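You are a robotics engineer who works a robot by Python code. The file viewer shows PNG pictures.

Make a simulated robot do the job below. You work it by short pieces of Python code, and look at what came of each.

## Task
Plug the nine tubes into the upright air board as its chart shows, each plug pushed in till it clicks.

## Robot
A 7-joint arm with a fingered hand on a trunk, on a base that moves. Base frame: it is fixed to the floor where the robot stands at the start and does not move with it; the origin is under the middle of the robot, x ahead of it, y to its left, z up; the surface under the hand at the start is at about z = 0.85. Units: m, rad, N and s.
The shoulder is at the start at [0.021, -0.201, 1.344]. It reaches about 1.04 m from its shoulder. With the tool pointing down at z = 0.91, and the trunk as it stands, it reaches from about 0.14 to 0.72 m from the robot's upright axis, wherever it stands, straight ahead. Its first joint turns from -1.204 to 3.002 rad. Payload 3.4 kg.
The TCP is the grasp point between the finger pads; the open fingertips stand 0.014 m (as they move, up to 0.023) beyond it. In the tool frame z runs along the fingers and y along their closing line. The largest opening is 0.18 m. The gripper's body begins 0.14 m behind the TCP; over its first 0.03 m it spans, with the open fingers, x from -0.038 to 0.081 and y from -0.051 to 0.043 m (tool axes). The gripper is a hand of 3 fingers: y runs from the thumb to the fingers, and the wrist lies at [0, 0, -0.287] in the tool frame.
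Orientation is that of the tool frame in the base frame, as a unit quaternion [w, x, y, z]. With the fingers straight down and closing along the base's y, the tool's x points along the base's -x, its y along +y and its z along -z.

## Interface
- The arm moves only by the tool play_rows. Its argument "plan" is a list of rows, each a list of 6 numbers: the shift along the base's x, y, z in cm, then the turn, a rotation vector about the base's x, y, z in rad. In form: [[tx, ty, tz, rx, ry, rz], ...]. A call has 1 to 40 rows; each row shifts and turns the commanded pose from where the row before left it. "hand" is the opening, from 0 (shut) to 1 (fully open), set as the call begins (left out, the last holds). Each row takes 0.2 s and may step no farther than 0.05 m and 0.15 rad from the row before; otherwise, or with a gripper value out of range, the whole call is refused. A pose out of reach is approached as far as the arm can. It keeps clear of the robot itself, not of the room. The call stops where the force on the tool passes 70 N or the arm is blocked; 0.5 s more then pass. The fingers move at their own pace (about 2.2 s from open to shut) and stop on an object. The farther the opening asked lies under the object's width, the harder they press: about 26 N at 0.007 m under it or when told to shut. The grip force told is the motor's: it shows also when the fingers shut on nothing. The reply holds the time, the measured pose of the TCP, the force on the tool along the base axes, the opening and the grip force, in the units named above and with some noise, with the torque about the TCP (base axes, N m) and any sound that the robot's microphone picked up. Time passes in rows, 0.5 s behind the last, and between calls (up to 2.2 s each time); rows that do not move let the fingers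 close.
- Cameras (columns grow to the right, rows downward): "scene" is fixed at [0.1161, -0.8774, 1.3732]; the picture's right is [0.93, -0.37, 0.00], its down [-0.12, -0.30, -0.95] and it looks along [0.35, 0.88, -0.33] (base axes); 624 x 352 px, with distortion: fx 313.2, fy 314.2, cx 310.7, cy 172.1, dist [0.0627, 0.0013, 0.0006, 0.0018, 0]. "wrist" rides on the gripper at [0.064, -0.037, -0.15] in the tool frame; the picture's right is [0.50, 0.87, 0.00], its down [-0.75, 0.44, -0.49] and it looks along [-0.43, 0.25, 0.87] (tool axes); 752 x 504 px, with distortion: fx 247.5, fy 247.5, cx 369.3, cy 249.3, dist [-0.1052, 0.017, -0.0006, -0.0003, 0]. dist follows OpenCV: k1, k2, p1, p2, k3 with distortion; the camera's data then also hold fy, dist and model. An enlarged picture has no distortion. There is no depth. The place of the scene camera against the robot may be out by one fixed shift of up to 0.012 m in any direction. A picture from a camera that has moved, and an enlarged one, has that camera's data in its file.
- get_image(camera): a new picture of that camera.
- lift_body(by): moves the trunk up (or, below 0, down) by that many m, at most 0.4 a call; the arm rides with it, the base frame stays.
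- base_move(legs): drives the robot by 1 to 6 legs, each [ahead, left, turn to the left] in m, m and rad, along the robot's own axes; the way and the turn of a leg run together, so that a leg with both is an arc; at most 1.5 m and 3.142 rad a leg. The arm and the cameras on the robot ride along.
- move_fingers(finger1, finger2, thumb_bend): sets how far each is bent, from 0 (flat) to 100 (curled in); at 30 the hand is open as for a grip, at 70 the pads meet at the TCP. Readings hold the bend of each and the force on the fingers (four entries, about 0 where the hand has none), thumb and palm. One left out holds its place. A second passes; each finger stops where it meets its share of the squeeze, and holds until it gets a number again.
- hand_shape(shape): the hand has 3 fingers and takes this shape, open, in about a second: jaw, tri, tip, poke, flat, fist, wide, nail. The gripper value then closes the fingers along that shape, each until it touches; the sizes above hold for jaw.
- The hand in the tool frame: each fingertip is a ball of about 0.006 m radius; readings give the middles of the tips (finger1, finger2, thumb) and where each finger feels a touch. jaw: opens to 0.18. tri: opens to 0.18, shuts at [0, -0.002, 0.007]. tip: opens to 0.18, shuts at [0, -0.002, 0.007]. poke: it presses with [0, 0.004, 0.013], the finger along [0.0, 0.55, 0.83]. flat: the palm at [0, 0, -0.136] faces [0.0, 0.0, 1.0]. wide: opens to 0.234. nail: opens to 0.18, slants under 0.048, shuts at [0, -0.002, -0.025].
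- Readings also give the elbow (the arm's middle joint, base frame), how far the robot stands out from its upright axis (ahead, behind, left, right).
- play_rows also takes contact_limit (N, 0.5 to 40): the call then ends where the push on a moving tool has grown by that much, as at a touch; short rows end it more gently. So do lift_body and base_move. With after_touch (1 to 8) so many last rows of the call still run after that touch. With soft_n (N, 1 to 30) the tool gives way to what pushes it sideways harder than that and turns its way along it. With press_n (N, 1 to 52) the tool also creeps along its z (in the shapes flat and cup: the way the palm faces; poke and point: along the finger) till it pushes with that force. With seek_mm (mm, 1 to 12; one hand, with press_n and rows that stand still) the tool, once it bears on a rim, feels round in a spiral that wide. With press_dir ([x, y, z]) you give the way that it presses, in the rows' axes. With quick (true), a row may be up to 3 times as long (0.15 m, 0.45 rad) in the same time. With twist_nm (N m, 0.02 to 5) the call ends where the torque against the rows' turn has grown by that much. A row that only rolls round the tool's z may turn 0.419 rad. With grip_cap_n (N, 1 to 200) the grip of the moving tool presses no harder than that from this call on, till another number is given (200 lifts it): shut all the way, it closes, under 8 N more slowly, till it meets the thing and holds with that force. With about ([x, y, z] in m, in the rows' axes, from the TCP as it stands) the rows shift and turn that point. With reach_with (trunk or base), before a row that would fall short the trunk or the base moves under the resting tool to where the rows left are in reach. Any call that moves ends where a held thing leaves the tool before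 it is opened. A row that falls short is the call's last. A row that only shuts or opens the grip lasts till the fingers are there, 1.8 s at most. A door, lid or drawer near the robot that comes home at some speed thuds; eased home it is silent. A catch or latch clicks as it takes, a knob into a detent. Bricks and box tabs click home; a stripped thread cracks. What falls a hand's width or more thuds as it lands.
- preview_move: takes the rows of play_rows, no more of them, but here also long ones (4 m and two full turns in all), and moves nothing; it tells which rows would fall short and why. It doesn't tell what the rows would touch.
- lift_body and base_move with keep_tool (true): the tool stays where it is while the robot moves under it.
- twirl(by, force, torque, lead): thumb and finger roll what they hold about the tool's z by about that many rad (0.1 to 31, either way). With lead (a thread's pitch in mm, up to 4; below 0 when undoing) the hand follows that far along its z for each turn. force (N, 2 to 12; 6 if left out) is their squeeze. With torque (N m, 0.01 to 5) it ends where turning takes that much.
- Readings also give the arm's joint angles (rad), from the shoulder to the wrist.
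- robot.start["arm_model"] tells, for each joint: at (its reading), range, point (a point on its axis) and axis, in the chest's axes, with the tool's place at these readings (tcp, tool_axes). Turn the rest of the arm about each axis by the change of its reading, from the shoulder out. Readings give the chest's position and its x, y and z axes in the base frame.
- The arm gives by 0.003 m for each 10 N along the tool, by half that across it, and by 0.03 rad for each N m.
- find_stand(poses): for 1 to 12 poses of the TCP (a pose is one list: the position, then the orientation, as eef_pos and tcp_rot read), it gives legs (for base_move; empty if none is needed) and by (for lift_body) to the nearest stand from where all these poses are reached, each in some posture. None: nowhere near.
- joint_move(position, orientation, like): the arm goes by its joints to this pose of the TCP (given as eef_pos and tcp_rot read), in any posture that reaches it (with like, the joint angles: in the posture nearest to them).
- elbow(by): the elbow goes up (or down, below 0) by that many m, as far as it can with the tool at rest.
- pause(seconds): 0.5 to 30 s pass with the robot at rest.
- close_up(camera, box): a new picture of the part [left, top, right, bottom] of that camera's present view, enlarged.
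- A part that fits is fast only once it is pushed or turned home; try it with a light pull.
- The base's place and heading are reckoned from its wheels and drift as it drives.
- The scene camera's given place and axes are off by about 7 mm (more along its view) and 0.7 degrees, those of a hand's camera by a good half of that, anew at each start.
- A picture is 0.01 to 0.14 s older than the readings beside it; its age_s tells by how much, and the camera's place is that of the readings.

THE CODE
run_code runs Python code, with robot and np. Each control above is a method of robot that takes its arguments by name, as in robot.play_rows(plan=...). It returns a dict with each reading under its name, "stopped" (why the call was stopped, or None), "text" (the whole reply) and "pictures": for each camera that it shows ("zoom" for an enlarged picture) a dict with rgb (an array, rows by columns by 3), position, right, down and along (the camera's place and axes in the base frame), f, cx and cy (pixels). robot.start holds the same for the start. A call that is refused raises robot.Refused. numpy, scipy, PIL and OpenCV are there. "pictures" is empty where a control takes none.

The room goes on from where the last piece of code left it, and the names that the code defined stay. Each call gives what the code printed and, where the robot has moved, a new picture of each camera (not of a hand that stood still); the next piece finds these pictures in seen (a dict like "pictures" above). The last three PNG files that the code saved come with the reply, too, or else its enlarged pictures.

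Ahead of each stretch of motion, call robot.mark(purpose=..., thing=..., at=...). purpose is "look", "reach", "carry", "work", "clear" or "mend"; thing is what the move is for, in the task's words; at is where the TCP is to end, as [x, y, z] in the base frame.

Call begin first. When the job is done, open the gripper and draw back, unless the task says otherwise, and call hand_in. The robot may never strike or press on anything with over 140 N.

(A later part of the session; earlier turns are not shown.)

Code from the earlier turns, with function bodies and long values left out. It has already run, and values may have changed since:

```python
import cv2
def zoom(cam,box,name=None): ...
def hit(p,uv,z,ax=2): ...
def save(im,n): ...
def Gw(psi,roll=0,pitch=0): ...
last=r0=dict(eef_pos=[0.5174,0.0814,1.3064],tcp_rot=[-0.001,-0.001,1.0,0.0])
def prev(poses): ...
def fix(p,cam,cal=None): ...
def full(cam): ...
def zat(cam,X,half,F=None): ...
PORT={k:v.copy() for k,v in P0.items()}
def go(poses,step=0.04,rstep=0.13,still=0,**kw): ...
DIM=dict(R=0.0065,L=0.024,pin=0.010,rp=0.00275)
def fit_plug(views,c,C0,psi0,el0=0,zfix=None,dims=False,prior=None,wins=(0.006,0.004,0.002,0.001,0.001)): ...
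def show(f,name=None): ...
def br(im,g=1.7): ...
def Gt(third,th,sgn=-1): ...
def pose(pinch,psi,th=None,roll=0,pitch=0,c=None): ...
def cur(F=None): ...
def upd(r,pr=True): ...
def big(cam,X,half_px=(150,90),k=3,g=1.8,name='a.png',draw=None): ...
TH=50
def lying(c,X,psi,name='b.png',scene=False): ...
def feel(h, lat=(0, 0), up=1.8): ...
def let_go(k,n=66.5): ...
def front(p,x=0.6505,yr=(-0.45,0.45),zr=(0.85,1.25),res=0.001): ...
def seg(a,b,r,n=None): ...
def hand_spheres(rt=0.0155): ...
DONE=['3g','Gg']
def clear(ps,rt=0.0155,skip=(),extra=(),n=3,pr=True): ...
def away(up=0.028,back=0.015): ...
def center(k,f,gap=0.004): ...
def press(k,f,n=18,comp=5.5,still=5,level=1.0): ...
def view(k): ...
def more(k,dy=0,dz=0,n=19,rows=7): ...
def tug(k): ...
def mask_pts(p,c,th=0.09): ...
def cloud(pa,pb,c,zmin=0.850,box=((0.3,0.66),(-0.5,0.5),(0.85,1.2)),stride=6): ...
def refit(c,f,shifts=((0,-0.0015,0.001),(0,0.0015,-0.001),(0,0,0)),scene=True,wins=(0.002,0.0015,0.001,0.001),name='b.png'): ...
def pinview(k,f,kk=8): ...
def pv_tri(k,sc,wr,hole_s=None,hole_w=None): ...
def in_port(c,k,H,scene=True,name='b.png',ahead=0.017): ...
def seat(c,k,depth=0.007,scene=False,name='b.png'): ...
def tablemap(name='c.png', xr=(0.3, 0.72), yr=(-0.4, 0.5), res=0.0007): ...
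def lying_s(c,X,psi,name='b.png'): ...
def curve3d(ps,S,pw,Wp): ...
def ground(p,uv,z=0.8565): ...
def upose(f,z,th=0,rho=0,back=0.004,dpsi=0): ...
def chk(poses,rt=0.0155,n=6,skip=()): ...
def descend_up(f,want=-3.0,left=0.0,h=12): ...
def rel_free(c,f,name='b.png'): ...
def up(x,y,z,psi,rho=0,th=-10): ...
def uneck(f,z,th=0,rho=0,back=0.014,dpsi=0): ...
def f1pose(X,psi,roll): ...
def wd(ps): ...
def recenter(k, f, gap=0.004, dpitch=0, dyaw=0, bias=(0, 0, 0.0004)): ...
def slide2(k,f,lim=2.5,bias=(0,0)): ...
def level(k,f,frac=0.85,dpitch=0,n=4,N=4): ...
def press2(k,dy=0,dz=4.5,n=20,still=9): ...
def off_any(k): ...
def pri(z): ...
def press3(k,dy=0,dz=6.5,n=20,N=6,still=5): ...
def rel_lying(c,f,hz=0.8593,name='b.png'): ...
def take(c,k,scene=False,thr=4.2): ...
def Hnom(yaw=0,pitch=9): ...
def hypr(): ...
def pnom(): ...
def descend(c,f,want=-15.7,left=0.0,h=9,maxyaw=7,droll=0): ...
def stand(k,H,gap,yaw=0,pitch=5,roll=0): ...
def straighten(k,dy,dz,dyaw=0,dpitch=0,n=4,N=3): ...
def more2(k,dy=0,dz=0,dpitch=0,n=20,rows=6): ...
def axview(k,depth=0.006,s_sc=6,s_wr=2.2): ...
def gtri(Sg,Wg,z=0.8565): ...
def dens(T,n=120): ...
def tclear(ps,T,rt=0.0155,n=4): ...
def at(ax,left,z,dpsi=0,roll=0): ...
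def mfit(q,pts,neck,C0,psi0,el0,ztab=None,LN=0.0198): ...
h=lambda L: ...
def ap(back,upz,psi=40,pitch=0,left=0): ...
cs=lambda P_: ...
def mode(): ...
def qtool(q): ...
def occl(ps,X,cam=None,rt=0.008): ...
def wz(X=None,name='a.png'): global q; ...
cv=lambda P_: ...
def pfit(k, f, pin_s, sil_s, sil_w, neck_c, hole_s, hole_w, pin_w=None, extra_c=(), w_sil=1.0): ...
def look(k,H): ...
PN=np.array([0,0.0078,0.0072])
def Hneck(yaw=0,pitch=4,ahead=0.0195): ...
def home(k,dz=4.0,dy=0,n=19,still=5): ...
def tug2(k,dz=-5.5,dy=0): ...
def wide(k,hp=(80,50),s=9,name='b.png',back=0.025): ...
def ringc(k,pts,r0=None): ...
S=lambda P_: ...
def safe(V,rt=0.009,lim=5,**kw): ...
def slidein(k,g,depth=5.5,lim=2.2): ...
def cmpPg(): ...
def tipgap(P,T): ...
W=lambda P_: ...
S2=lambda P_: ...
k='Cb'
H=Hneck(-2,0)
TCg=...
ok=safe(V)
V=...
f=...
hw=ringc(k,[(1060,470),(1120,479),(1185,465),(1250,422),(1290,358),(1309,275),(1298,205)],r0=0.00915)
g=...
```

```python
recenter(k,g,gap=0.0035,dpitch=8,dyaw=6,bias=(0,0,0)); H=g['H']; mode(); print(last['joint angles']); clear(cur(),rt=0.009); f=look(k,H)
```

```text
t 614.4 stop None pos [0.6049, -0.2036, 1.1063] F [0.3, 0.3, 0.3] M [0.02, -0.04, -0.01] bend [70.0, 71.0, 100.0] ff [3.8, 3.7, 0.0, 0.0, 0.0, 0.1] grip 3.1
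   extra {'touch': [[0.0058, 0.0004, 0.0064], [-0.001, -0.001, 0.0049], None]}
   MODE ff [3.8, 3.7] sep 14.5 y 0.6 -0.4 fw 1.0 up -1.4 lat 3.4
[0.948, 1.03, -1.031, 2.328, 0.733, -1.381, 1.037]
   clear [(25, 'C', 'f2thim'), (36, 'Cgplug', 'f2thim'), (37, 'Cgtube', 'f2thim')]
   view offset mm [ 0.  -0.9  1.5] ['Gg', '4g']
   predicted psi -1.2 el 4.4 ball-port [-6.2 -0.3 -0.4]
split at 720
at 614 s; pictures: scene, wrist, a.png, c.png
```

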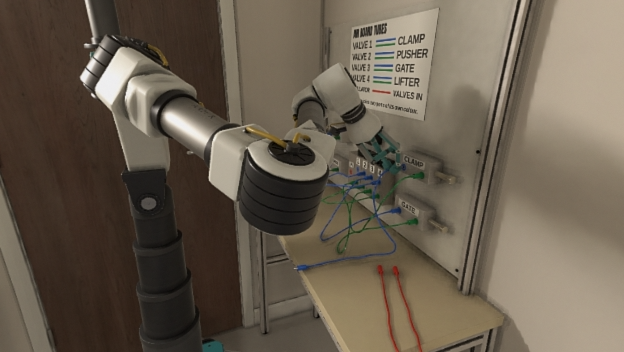

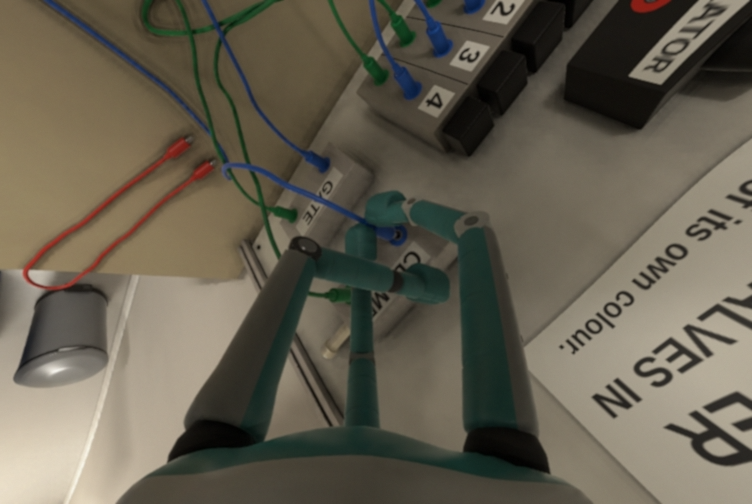

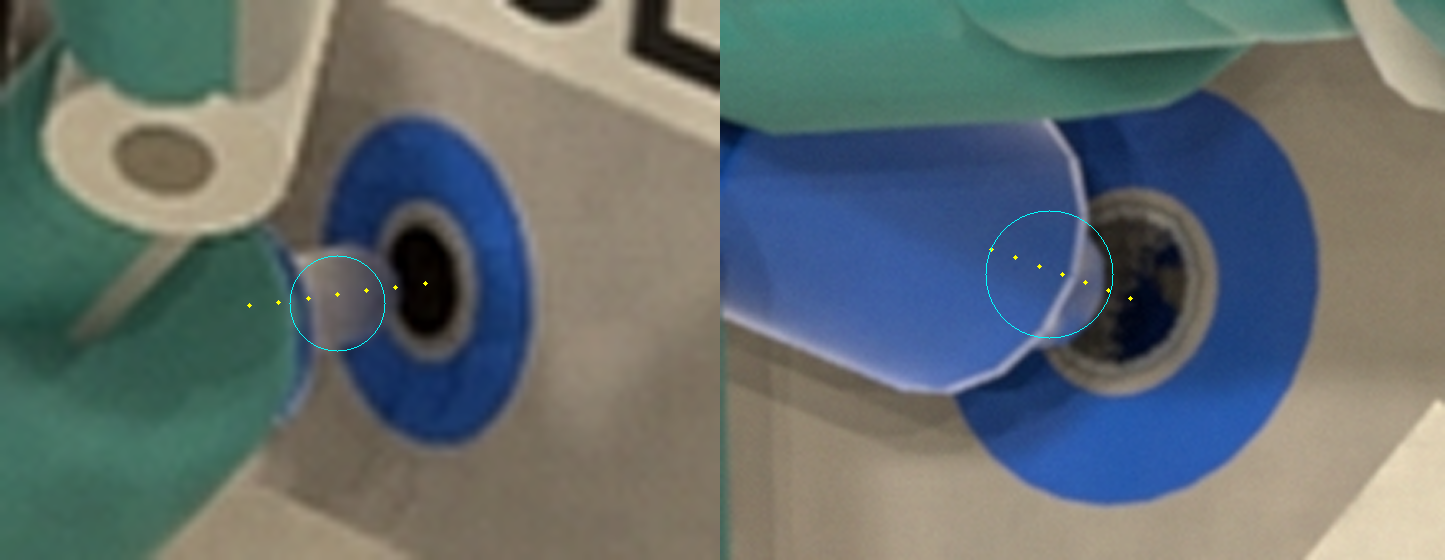

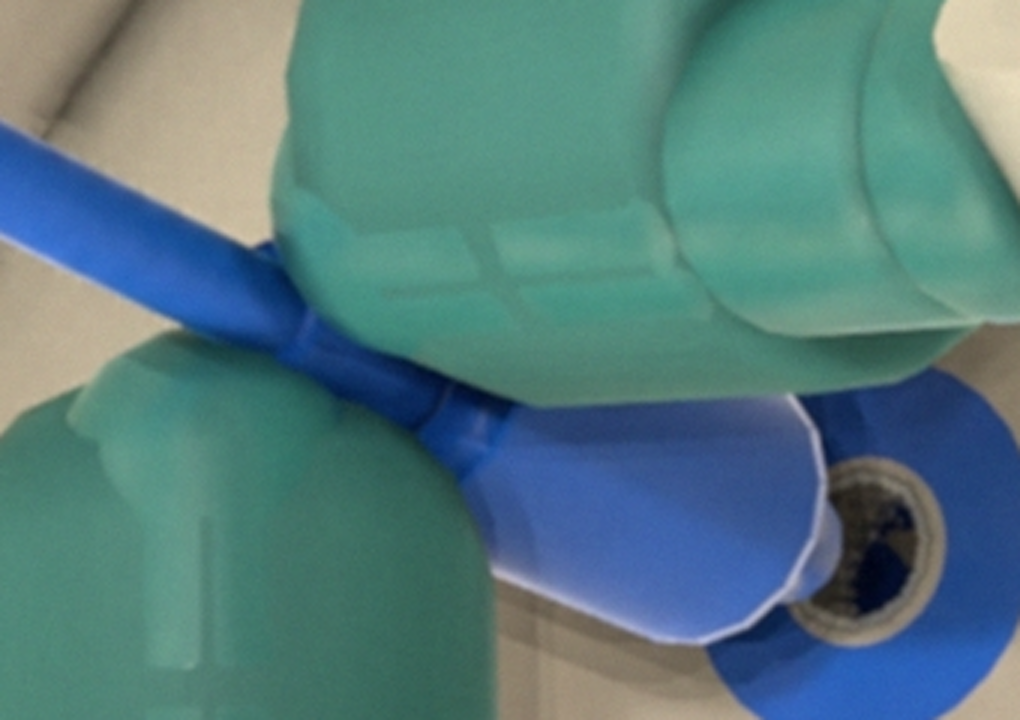

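```python
hw=ringc(k,[(958,402),(990,455),(1045,493),(1112,506),(1190,488),(1255,440),(1300,365),(1320,275),(1300,180),(1255,120),(1205,92)],r0=0.00915)
g=pfit(k,f,(347,295),[(283,235),(305,290),(314,345),(305,400)],[(722,316),(820,357),(900,389),(945,394),(990,380),(1035,347),(1072,285),(1090,215),(1079,160),(1055,122)],(272,298),(426,282),hw,pin_w=(1043,285),
       extra_c=[(497,576),(570,607),(660,641),(700,645),(745,630),(785,595),(815,540),(828,480),(818,430),(798,398)])
e=(g['tip']-g['a']*DIM['rp']-PORT[k])*1000
if np.hypot(e[1],e[2])<1.3: H=g['H']; r=slidein(k,g)
```

```text
ring r 9.17 off [ 0.  -0.  -0.1] res [ 0.24  0.27  0.15  0.06  0.04  0.04 -0.05  0.07  0.16  0.26  0.27  0.15] hole_w [1128.  296.]
   res [ 1.8  0.6  0.4  0.4  0.6  0.6  0.3  0.1 -0.1 -0.1 -0.6  0.4  0.4  0.6  0.4  0.5 -0.2 -0.1 -0.  -0.3 -0.6  0.1  0.4  0.7  1.4  0.6  1.7  0.7 -0.3
  1. ]
   psi -1.5 el 5.7 ball - port [-5.4 -0.9 -0. ] neck(17)-pinch [ 2.9  0.1 -2.3]
t 615.7 stop None pos [0.6104, -0.2023, 1.1061] F [-1.6, 0.0, 0.1] M [0.0, -0.01, 0.01] bend [70.0, 71.0, 100.0] ff [4.1, 4.3, 0.0, 0.0, 0.0, 0.0] grip 4.2
   extra {'touch': [[0.0049, -0.001, 0.0058], [-0.0016, -0.002, 0.005], None]}
   MODE ff [4.1, 4.3] sep 14.9 y 0.3 -3.9 fw 1.1 up -0.5 lat 3.2
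   view offset mm [0.  1.1 1.5] ['Gg', '4g']
at 616 s; pictures: scene, wrist, a.png, b.png
```

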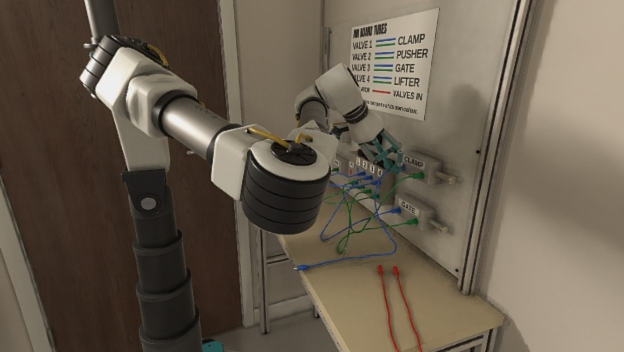

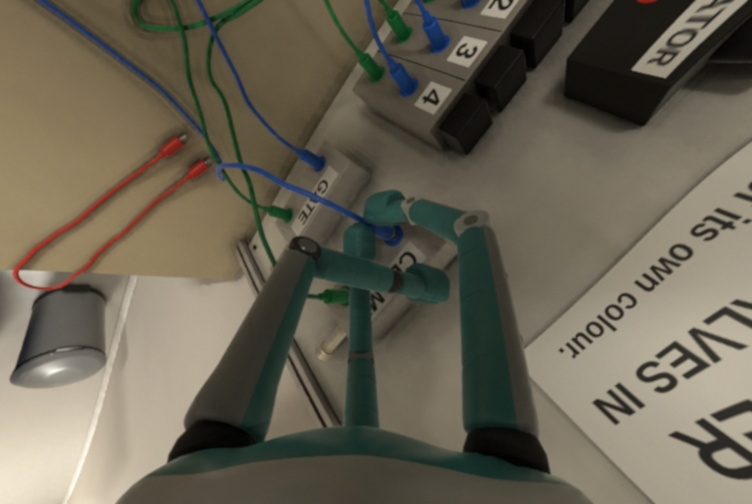

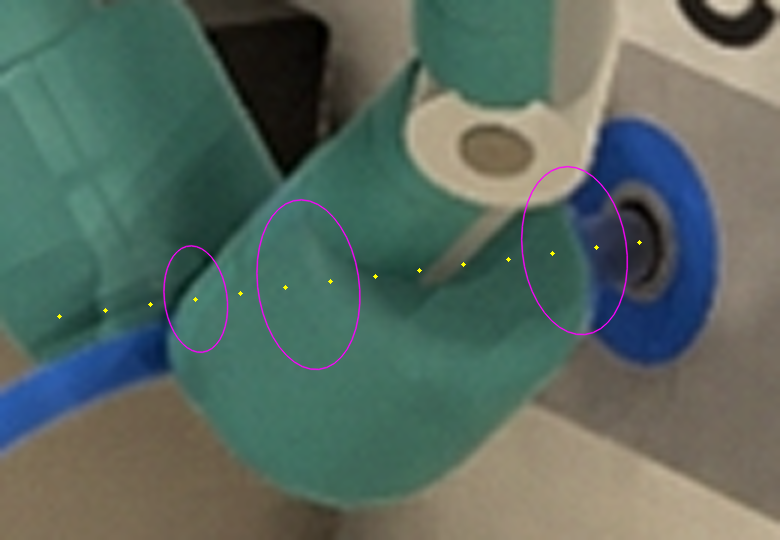

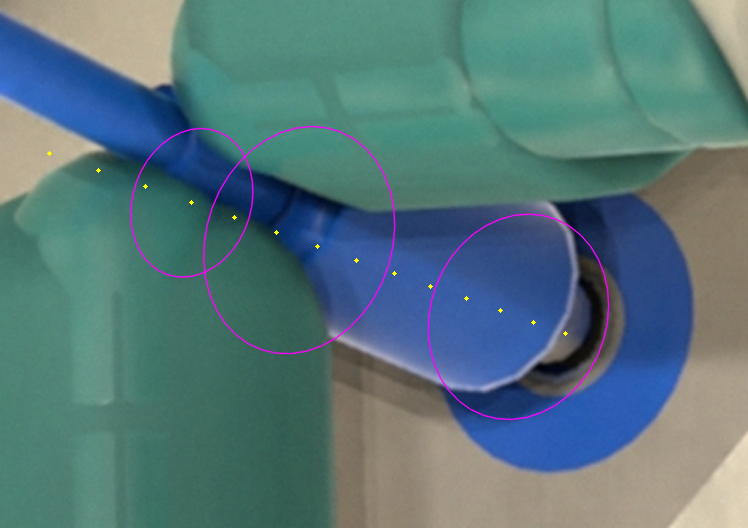

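```python
r=upd(robot.play_rows(plan=[[0,-0.05,0.125,0,0,0]]*3,press_n=4,press_dir=[1,0,0])); mode(); axview(k,0.004)
```

```text
t 616.9 stop None pos [0.612, -0.2039, 1.1095] F [-2.1, 0.5, -0.4] M [0.0, 0.04, 0.03] bend [70.0, 72.0, 100.0] ff [4.7, 4.4, 0.0, 0.0, 0.0, 0.0] grip 4.5
   extra {'touch': [[0.0045, 0.0007, 0.0068], [-0.001, -0.0028, 0.0049], None]}
   MODE ff [4.7, 4.4] sep 14.4 y -0.5 -3.9 fw 1.9 up -0.1 lat 2.8
   view offset mm [0.  0.8 0.5] ['Gg', '4g']
at 617 s; pictures: scene, wrist, a.png, b.png
```

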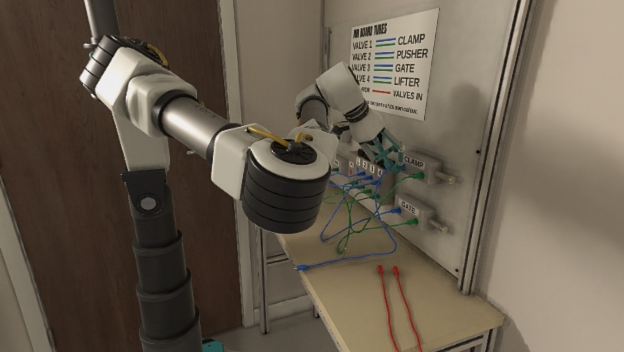

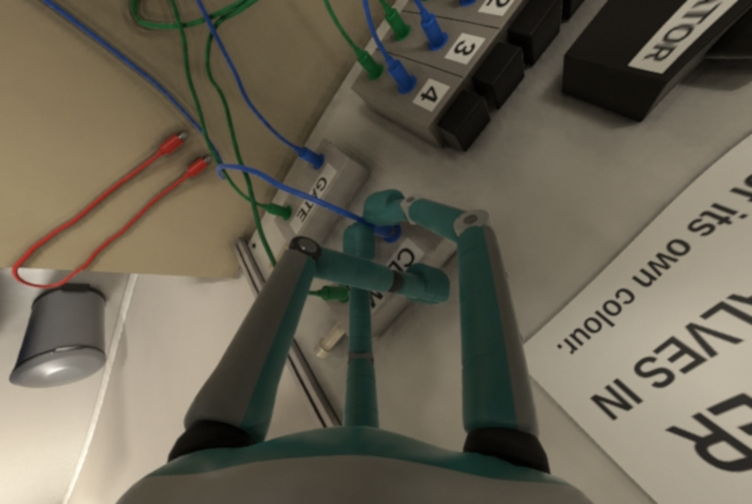

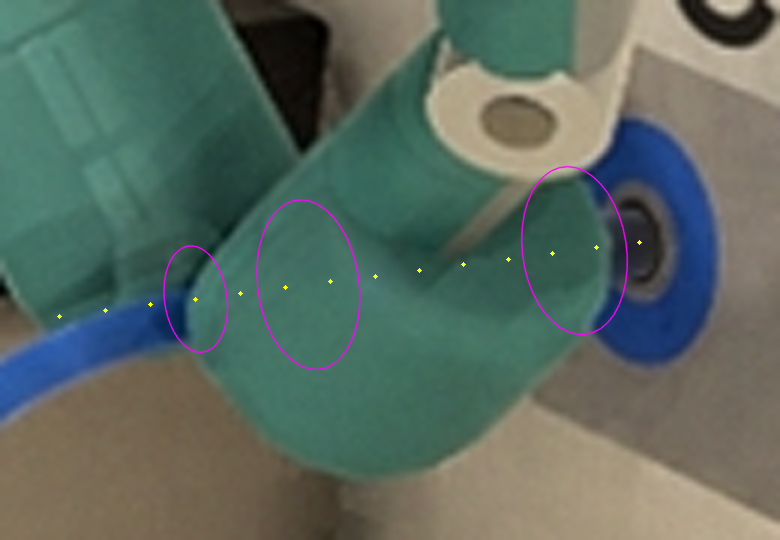

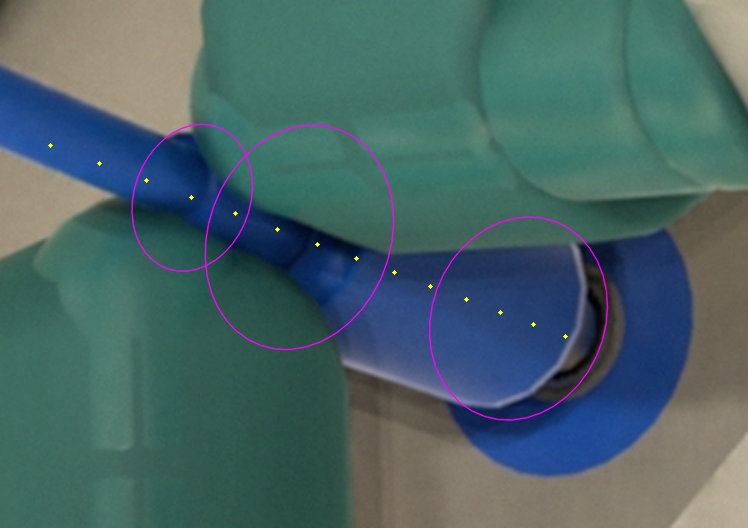

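```python
home(k,dz=3.8,dy=0.3)
```

```text
t 619.4 stop None pos [0.628, -0.2035, 1.1128] F [-10.83, 0.32, -0.52] M [0.01, 0.06, 0.06] bend [71.0, 73.0, 100.0] ff [7.8, 8.3, 0.0, 0.0, 0.0, 0.0] grip 8.2
   extra {'touch': [[0.0069, -0.005, 0.0067], [-0.0024, -0.0061, 0.0043], None], 'heard': 'snap'}
   MODE ff [7.8, 8.3] sep 14.8 y -5.9 -9.5 fw 4.1 up -0.6 lat 4.6
   HEARD snap [-28.9  -0.5   3.9]
   view offset mm [ 0.  -0.5  2.2] ['Gg', '4g']
at 619 s; pictures: scene, wrist, a.png, b.png
```

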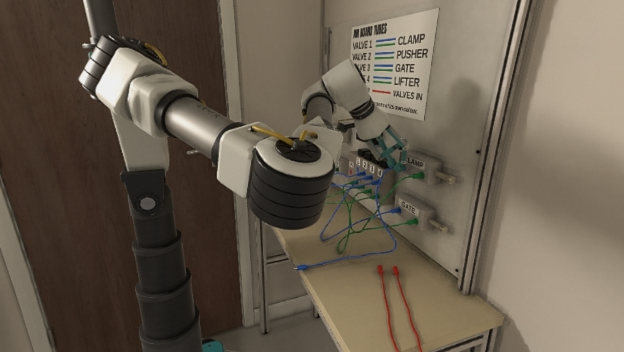

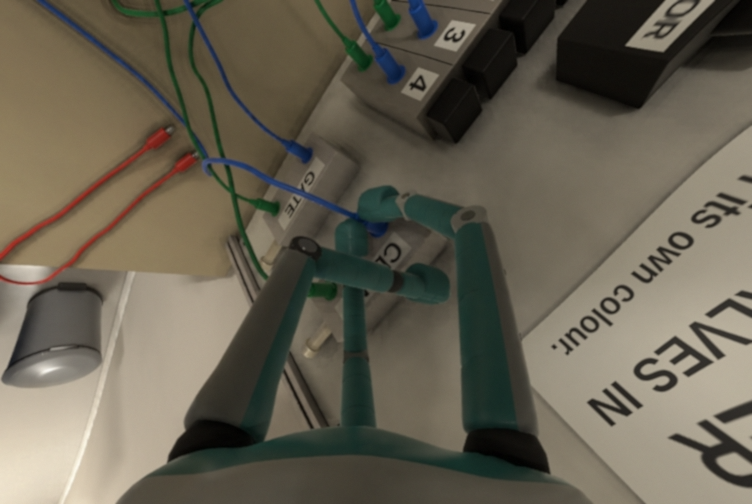

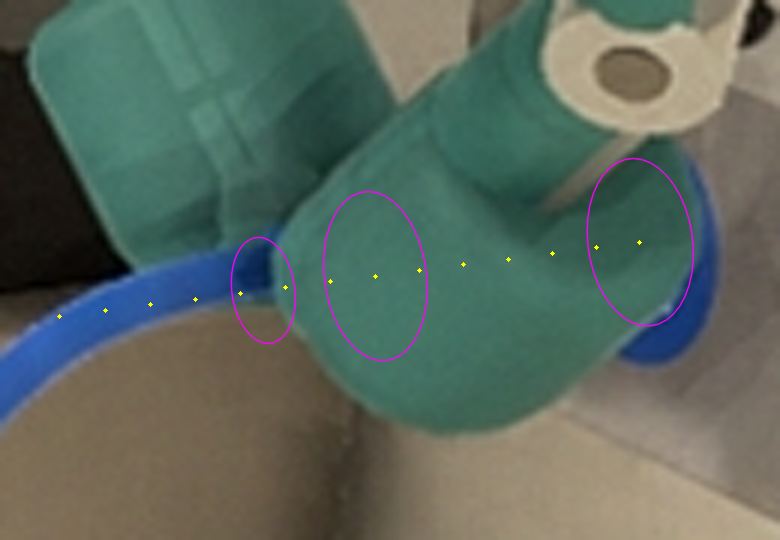

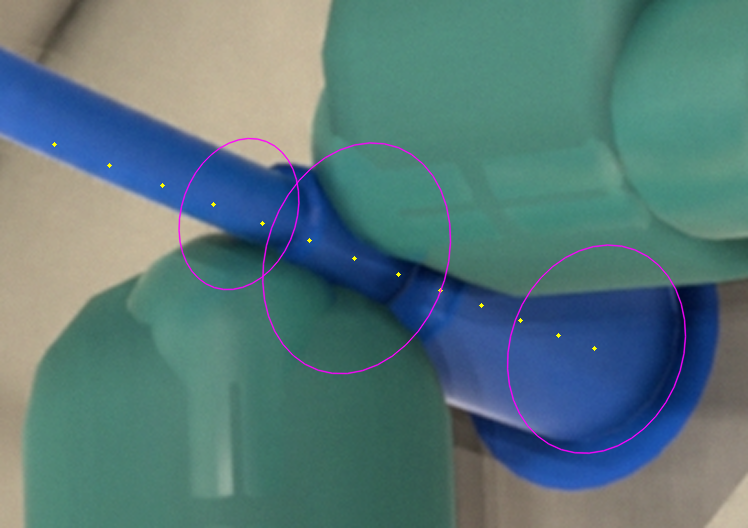

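```python
tug2(k,dz=-6); let_go(k); DONE.append(k)
Zs=zoom('scene',[280,205,420,284]); save(cv2.resize(br(Zs['rgb'],1.6),None,fx=2.2,fy=2.2,interpolation=cv2.INTER_CUBIC),'a.png')
big('scene',[0.355,-0.215,0.8565],(110,70),5,name='b.png')
```

```text
t 620.8 stop None pos [0.6131, -0.2032, 1.1072] F [1.33, 0.52, 0.75] M [0.02, -0.01, -0.03] bend [70.0, 71.0, 100.0] ff [2.8, 2.5, 0.1, 0.0, 0.1, 0.0] grip 3.1
   extra {'touch': [[0.0027, 0.0022, 0.0075], [-0.0031, 0.0022, 0.0088], None]}
   pinch-port [-33.7  -1.9   2.1]
t 621.9 stop None pos [0.6128, -0.2028, 1.1069] F [0.07, -0.16, 0.18] M [-0.02, -0.02, 0.02] bend [66.0, 66.0, 100.0] ff [0.1, 0.0, 0.0, 0.0, 0.1, 0.1] grip 0.2
at 622 s; pictures: scene, wrist, a.png, b.png
```

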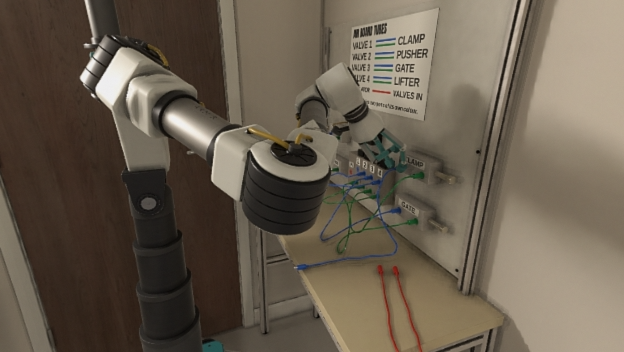

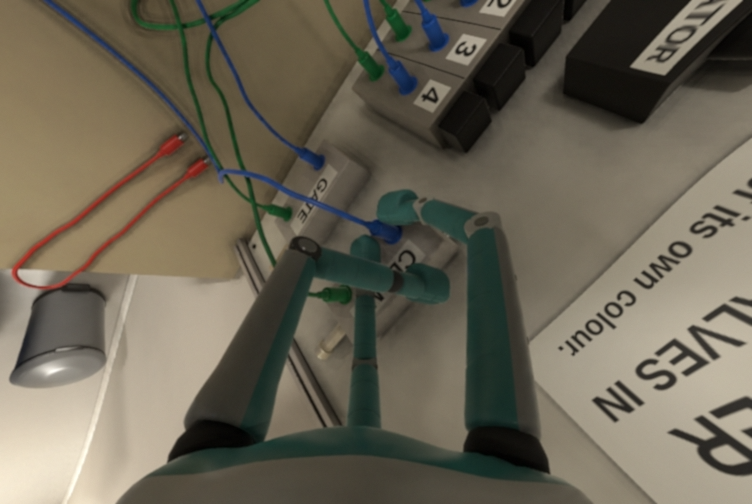

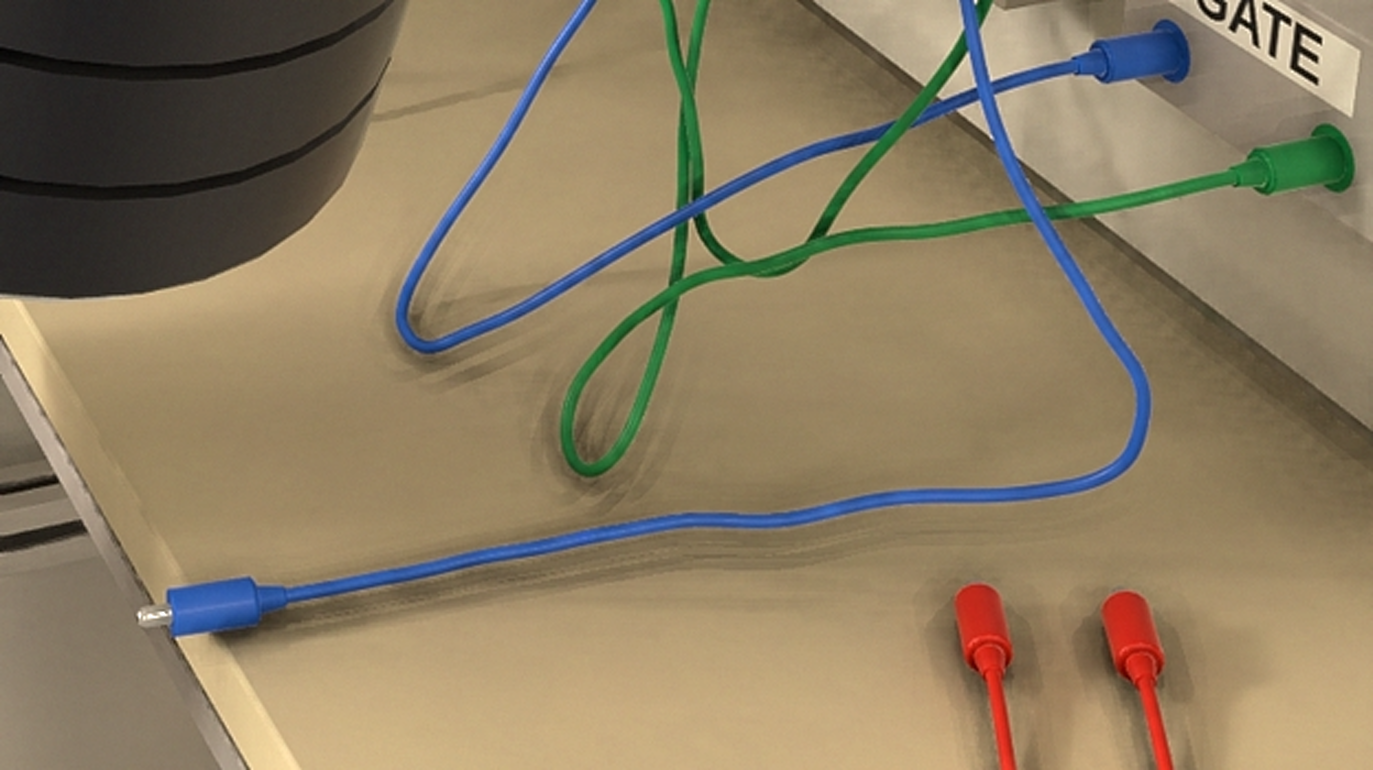

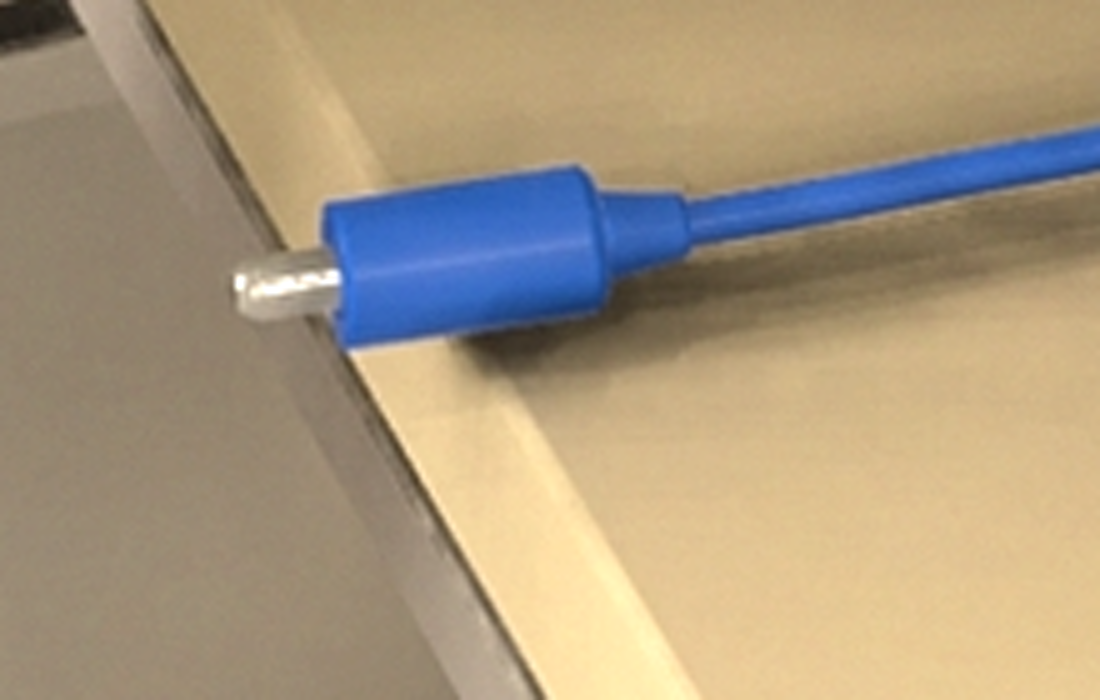

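```python
ps=fix(Zs,'scene'); X=hit(ps,S((215,604)),0.8565); print(X)
f=fit_plug([(zat('scene',X,0.03),'scene')],'b',X,175,zfix=0.8565); show(f,'b.png')
f3=fit_plug([(zat('scene',X,0.03),'scene')],'b',f['C'],f['psi']); show(f3)
pw=fix(full('wrist'),'wrist')
o=curve3d(ps,S([(600,538),(700,520),(800,516),(900,497),(1020,493),(1110,474),(1143,420),(1125,350),(1070,265),(1020,185),(990,110),(968,10)]),pw,[(48,0),(100,38),(150,83),(190,128),(210,158),(220,178),(222,170),(245,172),(280,184),(320,204),(360,222)])
print('Cg'); Zb=zoom('scene',[330,150,450,270]); save(cv2.resize(br(Zb['rgb'],1.6),None,fx=2.6,fy=2.6,interpolation=cv2.INTER_CUBIC),'a.png')
```

```text
[ 0.3534 -0.1976  0.8565]
C [ 0.3527 -0.1984  0.8565] psi 173.5 el -0.0 R 6.38 L 24.00 n [109] inl 87 sd [0.06 0.05 0.02] [0.4 0.1]
C [ 0.3569 -0.1863  0.8473] psi 170.8 el -2.1 R 6.40 L 24.00 n [109] inl 95 sd [0.69 1.88 1.43] [1.3 1. ]
[272. 244.] [[0.463, -0.211, 0.86]]
[318. 236.] [[0.49, -0.22, 0.865]]
[363. 234.] [[0.516, -0.231, 0.867]]
[409. 226.] [[0.54, -0.243, 0.875]]
[463. 224.] [[0.567, -0.261, 0.881]]
[504. 215.] [[0.585, -0.275, 0.891]]
[519. 191.] [[0.59, -0.28, 0.91], [0.591, -0.28, 0.91], [0.596, -0.273, 0.904]]
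[511. 159.] [[0.594, -0.265, 0.922]]
[486. 120.] [[0.575, -0.263, 0.952], [0.575, -0.263, 0.951], [0.579, -0.257, 0.947]]
[463.  84.] [[0.564, -0.252, 0.972]]
[450.  50.] [[0.557, -0.245, 0.992], [0.56, -0.243, 0.991], [0.56, -0.242, 0.99]]
[440.   4.] [[0.558, -0.23, 1.015]]
Cg
at 622 s; pictures: b.png, a.png
```

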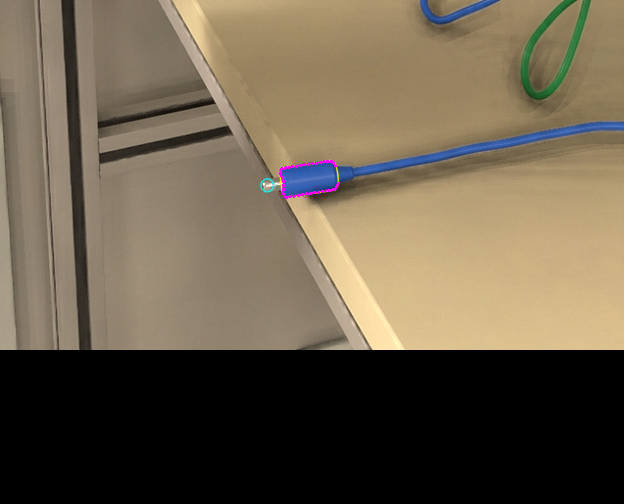

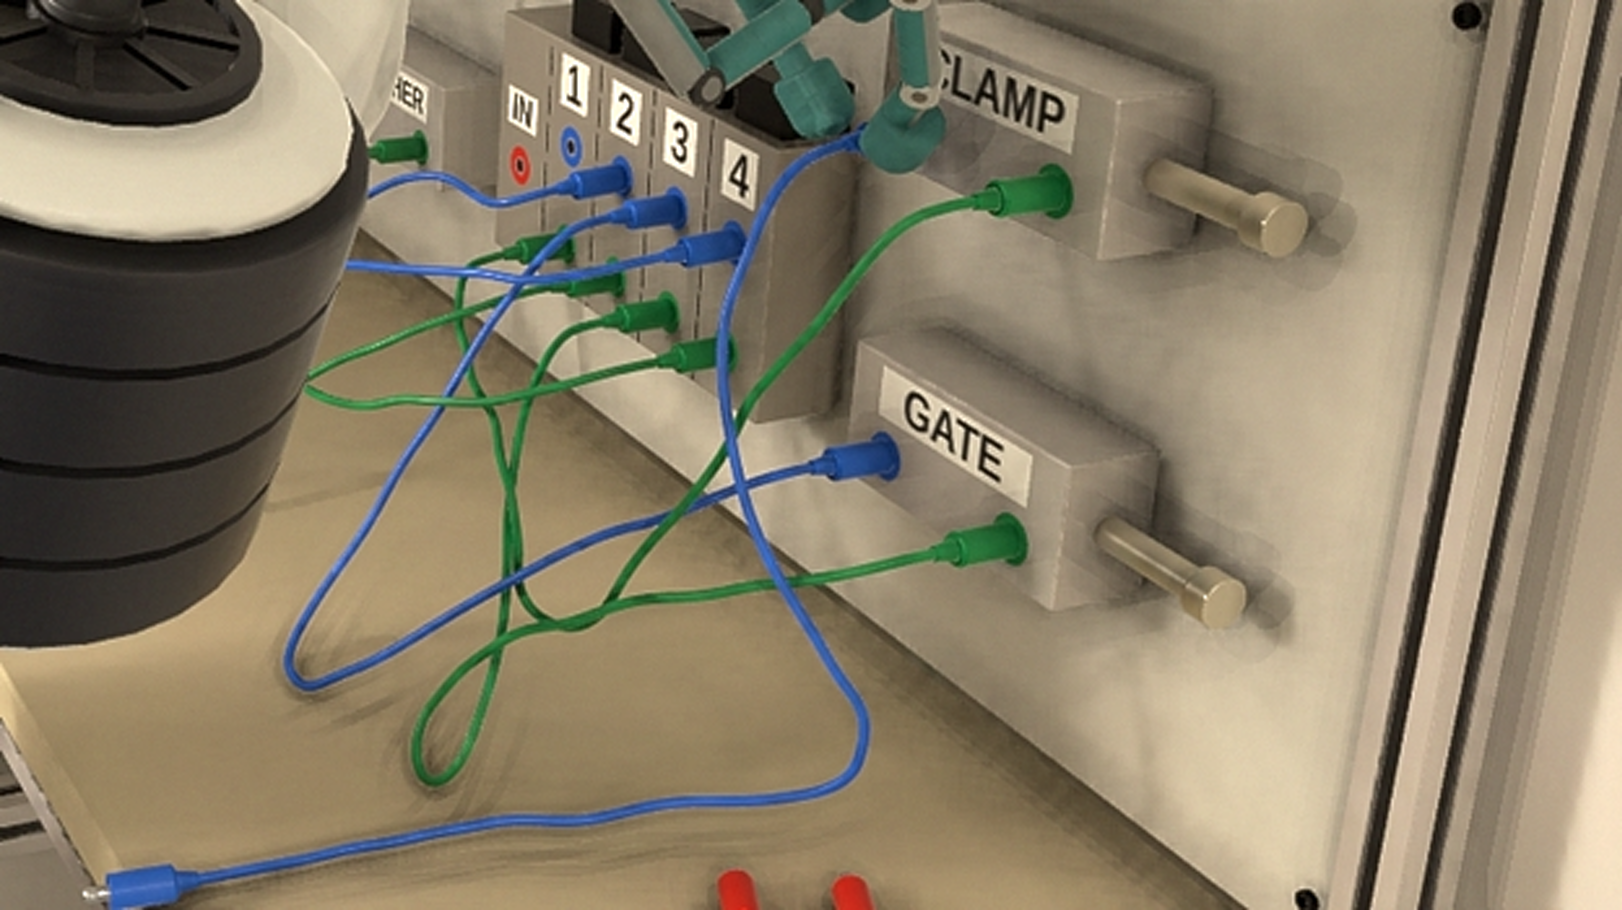

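```python
TB1=np.array([(0.40,-0.204,0.857),(0.463,-0.211,0.86),(0.49,-0.22,0.865),(0.516,-0.231,0.867),(0.54,-0.243,0.875),(0.567,-0.261,0.881),(0.585,-0.275,0.891),(0.59,-0.28,0.91),(0.575,-0.263,0.952),(0.564,-0.252,0.972),(0.557,-0.245,0.992),(0.558,-0.23,1.015),(0.567,-0.213,1.055),(0.585,-0.203,1.09),(0.612,-0.2,1.103)])
TCg=np.array([(0.612,-0.272,1.103),(0.595,-0.268,1.097),(0.58,-0.255,1.075),(0.568,-0.24,1.04),(0.553,-0.215,0.99),(0.54,-0.18,0.93),(0.53,-0.15,0.9)])
N=f['C']-f['a']*0.0175; print(N)
for yaw in (135,142,150,157):
  for pit in (0,6):
    P=pose([N[0],N[1],0.8568],yaw,pitch=pit,c=PN)
    V=[pose([0.612,-0.2,1.125],10,pitch=8,c=PN),pose([0.57,-0.215,1.125],28,pitch=3,c=PN),pose([0.50,-0.22,1.08],58,c=PN),pose([0.43,-0.21,1.0],95,c=PN),pose([0.385,-0.205,0.93],128,c=PN),pose([N[0],N[1],0.885],yaw,pitch=pit,c=PN),P]
    t=prev(V)['text']
    print(yaw,pit,'wrist',(P[0]-P[1][:,2]*0.287).round(3),clear(P,pr=False),[x[:2] for x in tclear(P,TB1[4:],n=1)+tclear(P,TCg,n=1)],t.split('\n')[0][:150])
```

```text
[ 0.3701 -0.2004  0.8565]
135 0 wrist [ 0.533 -0.363  1.04 ] 67 [('flange', 57), ('wrist', 63)] every row is in reach
135 6 wrist [ 0.519 -0.349  1.063] 56 [('flange', 58), ('wrist', 53)] every row is in reach
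142 0 wrist [ 0.552 -0.342  1.04 ] 44 [('flange', 37), ('wrist', 38)] every row is in reach
142 6 wrist [ 0.536 -0.33   1.063] 32 [('flange', 40), ('wrist', 28)] every row is in reach
150 0 wrist [ 0.57  -0.316  1.04 ] 21 [('flange', 15), ('wrist', 10)] every row is in reach
150 6 wrist [ 0.552 -0.305  1.063] 8 [('flange', 22), ('wrist', -1)] every row is in reach
157 0 wrist [ 0.582 -0.29   1.04 ] 7 [('flange', -2), ('wrist', -13)] every row is in reach
157 6 wrist [ 0.563 -0.282  1.063] -8 [('flange', 7), ('wrist', -26)] every row is in reach
at 622 s; pictures: scene, wrist
```

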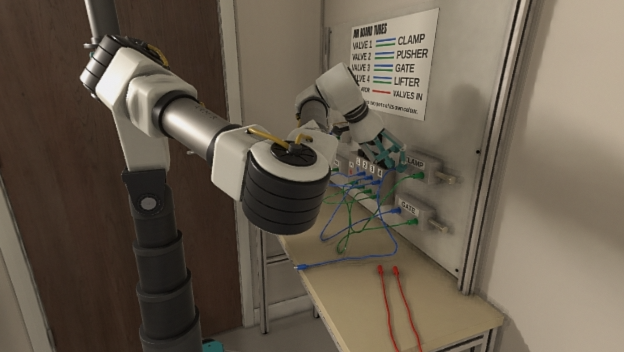

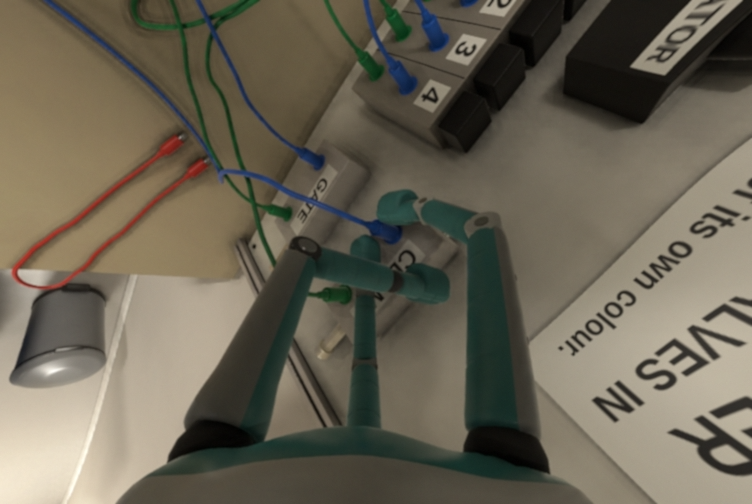

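```python
k='1b'
Lft=Gw(145)@np.array([0,0.003,0]); Hv=pose([N[0]+Lft[0],N[1]+Lft[1],0.880],145,c=PN)
V=[pose([0.612,-0.2,1.126],10,pitch=8,c=PN),pose([0.57,-0.215,1.127],28,pitch=3,c=PN),pose([0.50,-0.22,1.08],58,c=PN),pose([0.43,-0.212,1.0],95,c=PN),pose([0.385,-0.206,0.925],126,c=PN),pose([0.371,-0.204,0.893],138,c=PN)]
for P in V+[Hv]: print(wd(P),[x[:2] for x in tclear(P,TB1[4:],n=1)+tclear(P,TCg,n=1)])
if safe(V+[Hv],rt=0.0155,skip=('Cb',)):
    robot.mark(purpose='reach',thing='blue tube from CLAMP, second plug',at=[float(x) for x in Hv[0]])
    r=go(V,step=0.04)
    if not r['stopped']: go([Hv],step=0.005,rstep=0.04,still=1,contact_limit=4)
    print(last['elbow'])
    f=lying('b',f['C'],f['psi']); print((Gw(f['psi']).T@(pnom()-f['C'])*1000).round(1))
```

```text
0.394 [('f1dist', 18), ('f2thim', 47)]
0.374 [('f1dist', 34), ('f2thim', 40)]
0.424 [('f2thim', 50), ('f2thim', 53)]
0.518 [('f2prox', 78), ('f2prox', 76)]
0.585 [('palm', 73), ('palm', 79)]
0.608 [('palm', 49), ('wrist', 47)]
0.621 [('flange', 33), ('wrist', 23)]
   clearance per leg [15, 30, 38, 72, 81, 45, 24] | every row is in reach
t 626.3 stop None pos [0.3774, -0.2117, 0.8915] F [-0.2, 0.2, 0.0] M [-0.04, 0.02, -0.04] bend [66.0, 66.0, 100.0] ff [0.0, 0.1, 0.0, 0.0, 0.0, 0.0] grip 0.0
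   err mm [ 0.6 -0.  -0.4] deg [ 0.32  0.45 -0.13] q [0.824, 0.935, -1.086, 1.627, 1.993, -1.663, -1.806]
t 627.7 stop None pos [0.3756, -0.2099, 0.8781] F [-0.7, 0.3, 0.8] M [-0.01, 0.04, 0.0] bend [66.0, 66.0, 100.0] ff [0.1, 0.0, 0.1, 0.0, 0.0, 0.0] grip 0.0
   err mm [ 0.4 -1.1  0.6] deg [ 0.24 -0.24 -0.26] q [0.857, 0.876, -1.14, 1.587, 1.953, -1.714, -1.885]
[0.2337, -0.4785, 1.1773]
C [ 0.3526 -0.1997  0.8565] psi 173.8 el 0.0 R 6.40 L 24.00 n [82] inl 80 sd [0.07 0.05 0.02] [0.3 0.1]
pinch rel to plug [-17.6   2.7  23.9]
[-16.6   2.5  24.1]
at 628 s; pictures: scene, wrist, b.png
```

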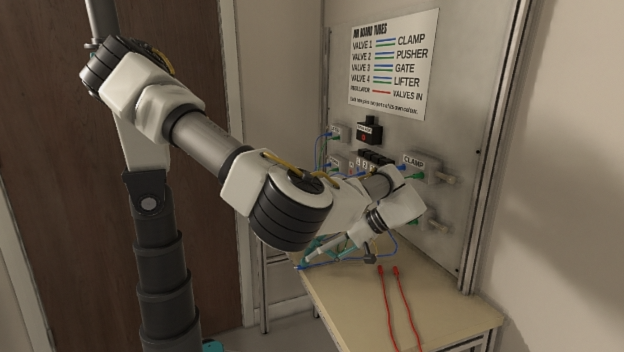

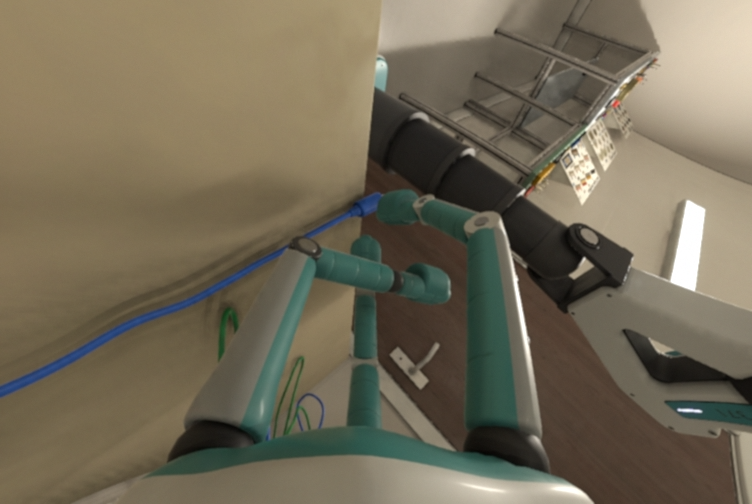

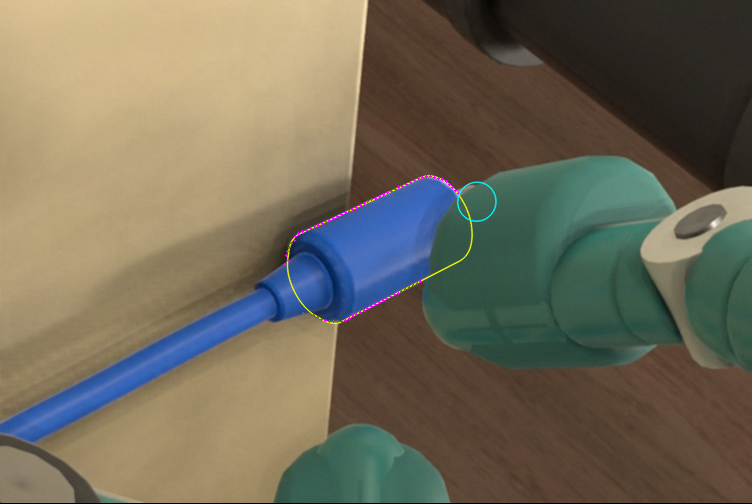

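```python
feel(24,(0.9,-0.2),up=1.8); wz(name='c.png'); print((Gw(f['psi']).T@(pnom()-f['C'])*1000).round(1)); big('scene',[0.365,-0.2,0.86],(90,60),6,name='a.png')
```

```text
t 631.2 stop stopped in row 15: the held thing left the tool; the commanded pose is now the measured one pos [0.3749, -0.2108, 0.8571] F [-0.2, -0.8, -0.2] M [0.01, -0.02, -0.03] bend [66.0, 66.0, 100.0] ff [0.0, 0.0, 0.1, 0.0, 0.0, 0.0] grip 0.2
   extra {'a touch in row 9; it went on from row 15': '', 'stopped in row 15': 'the held thing left the tool; the commanded pose is now the measured one'}
   tips [[0.0139, 0.0082, 0.0075], [-0.0142, 0.0074, 0.0076]] [0.8588 0.8583]
[-15.1   2.2   2.3]
at 631 s; pictures: scene, wrist, c.png, a.png
```

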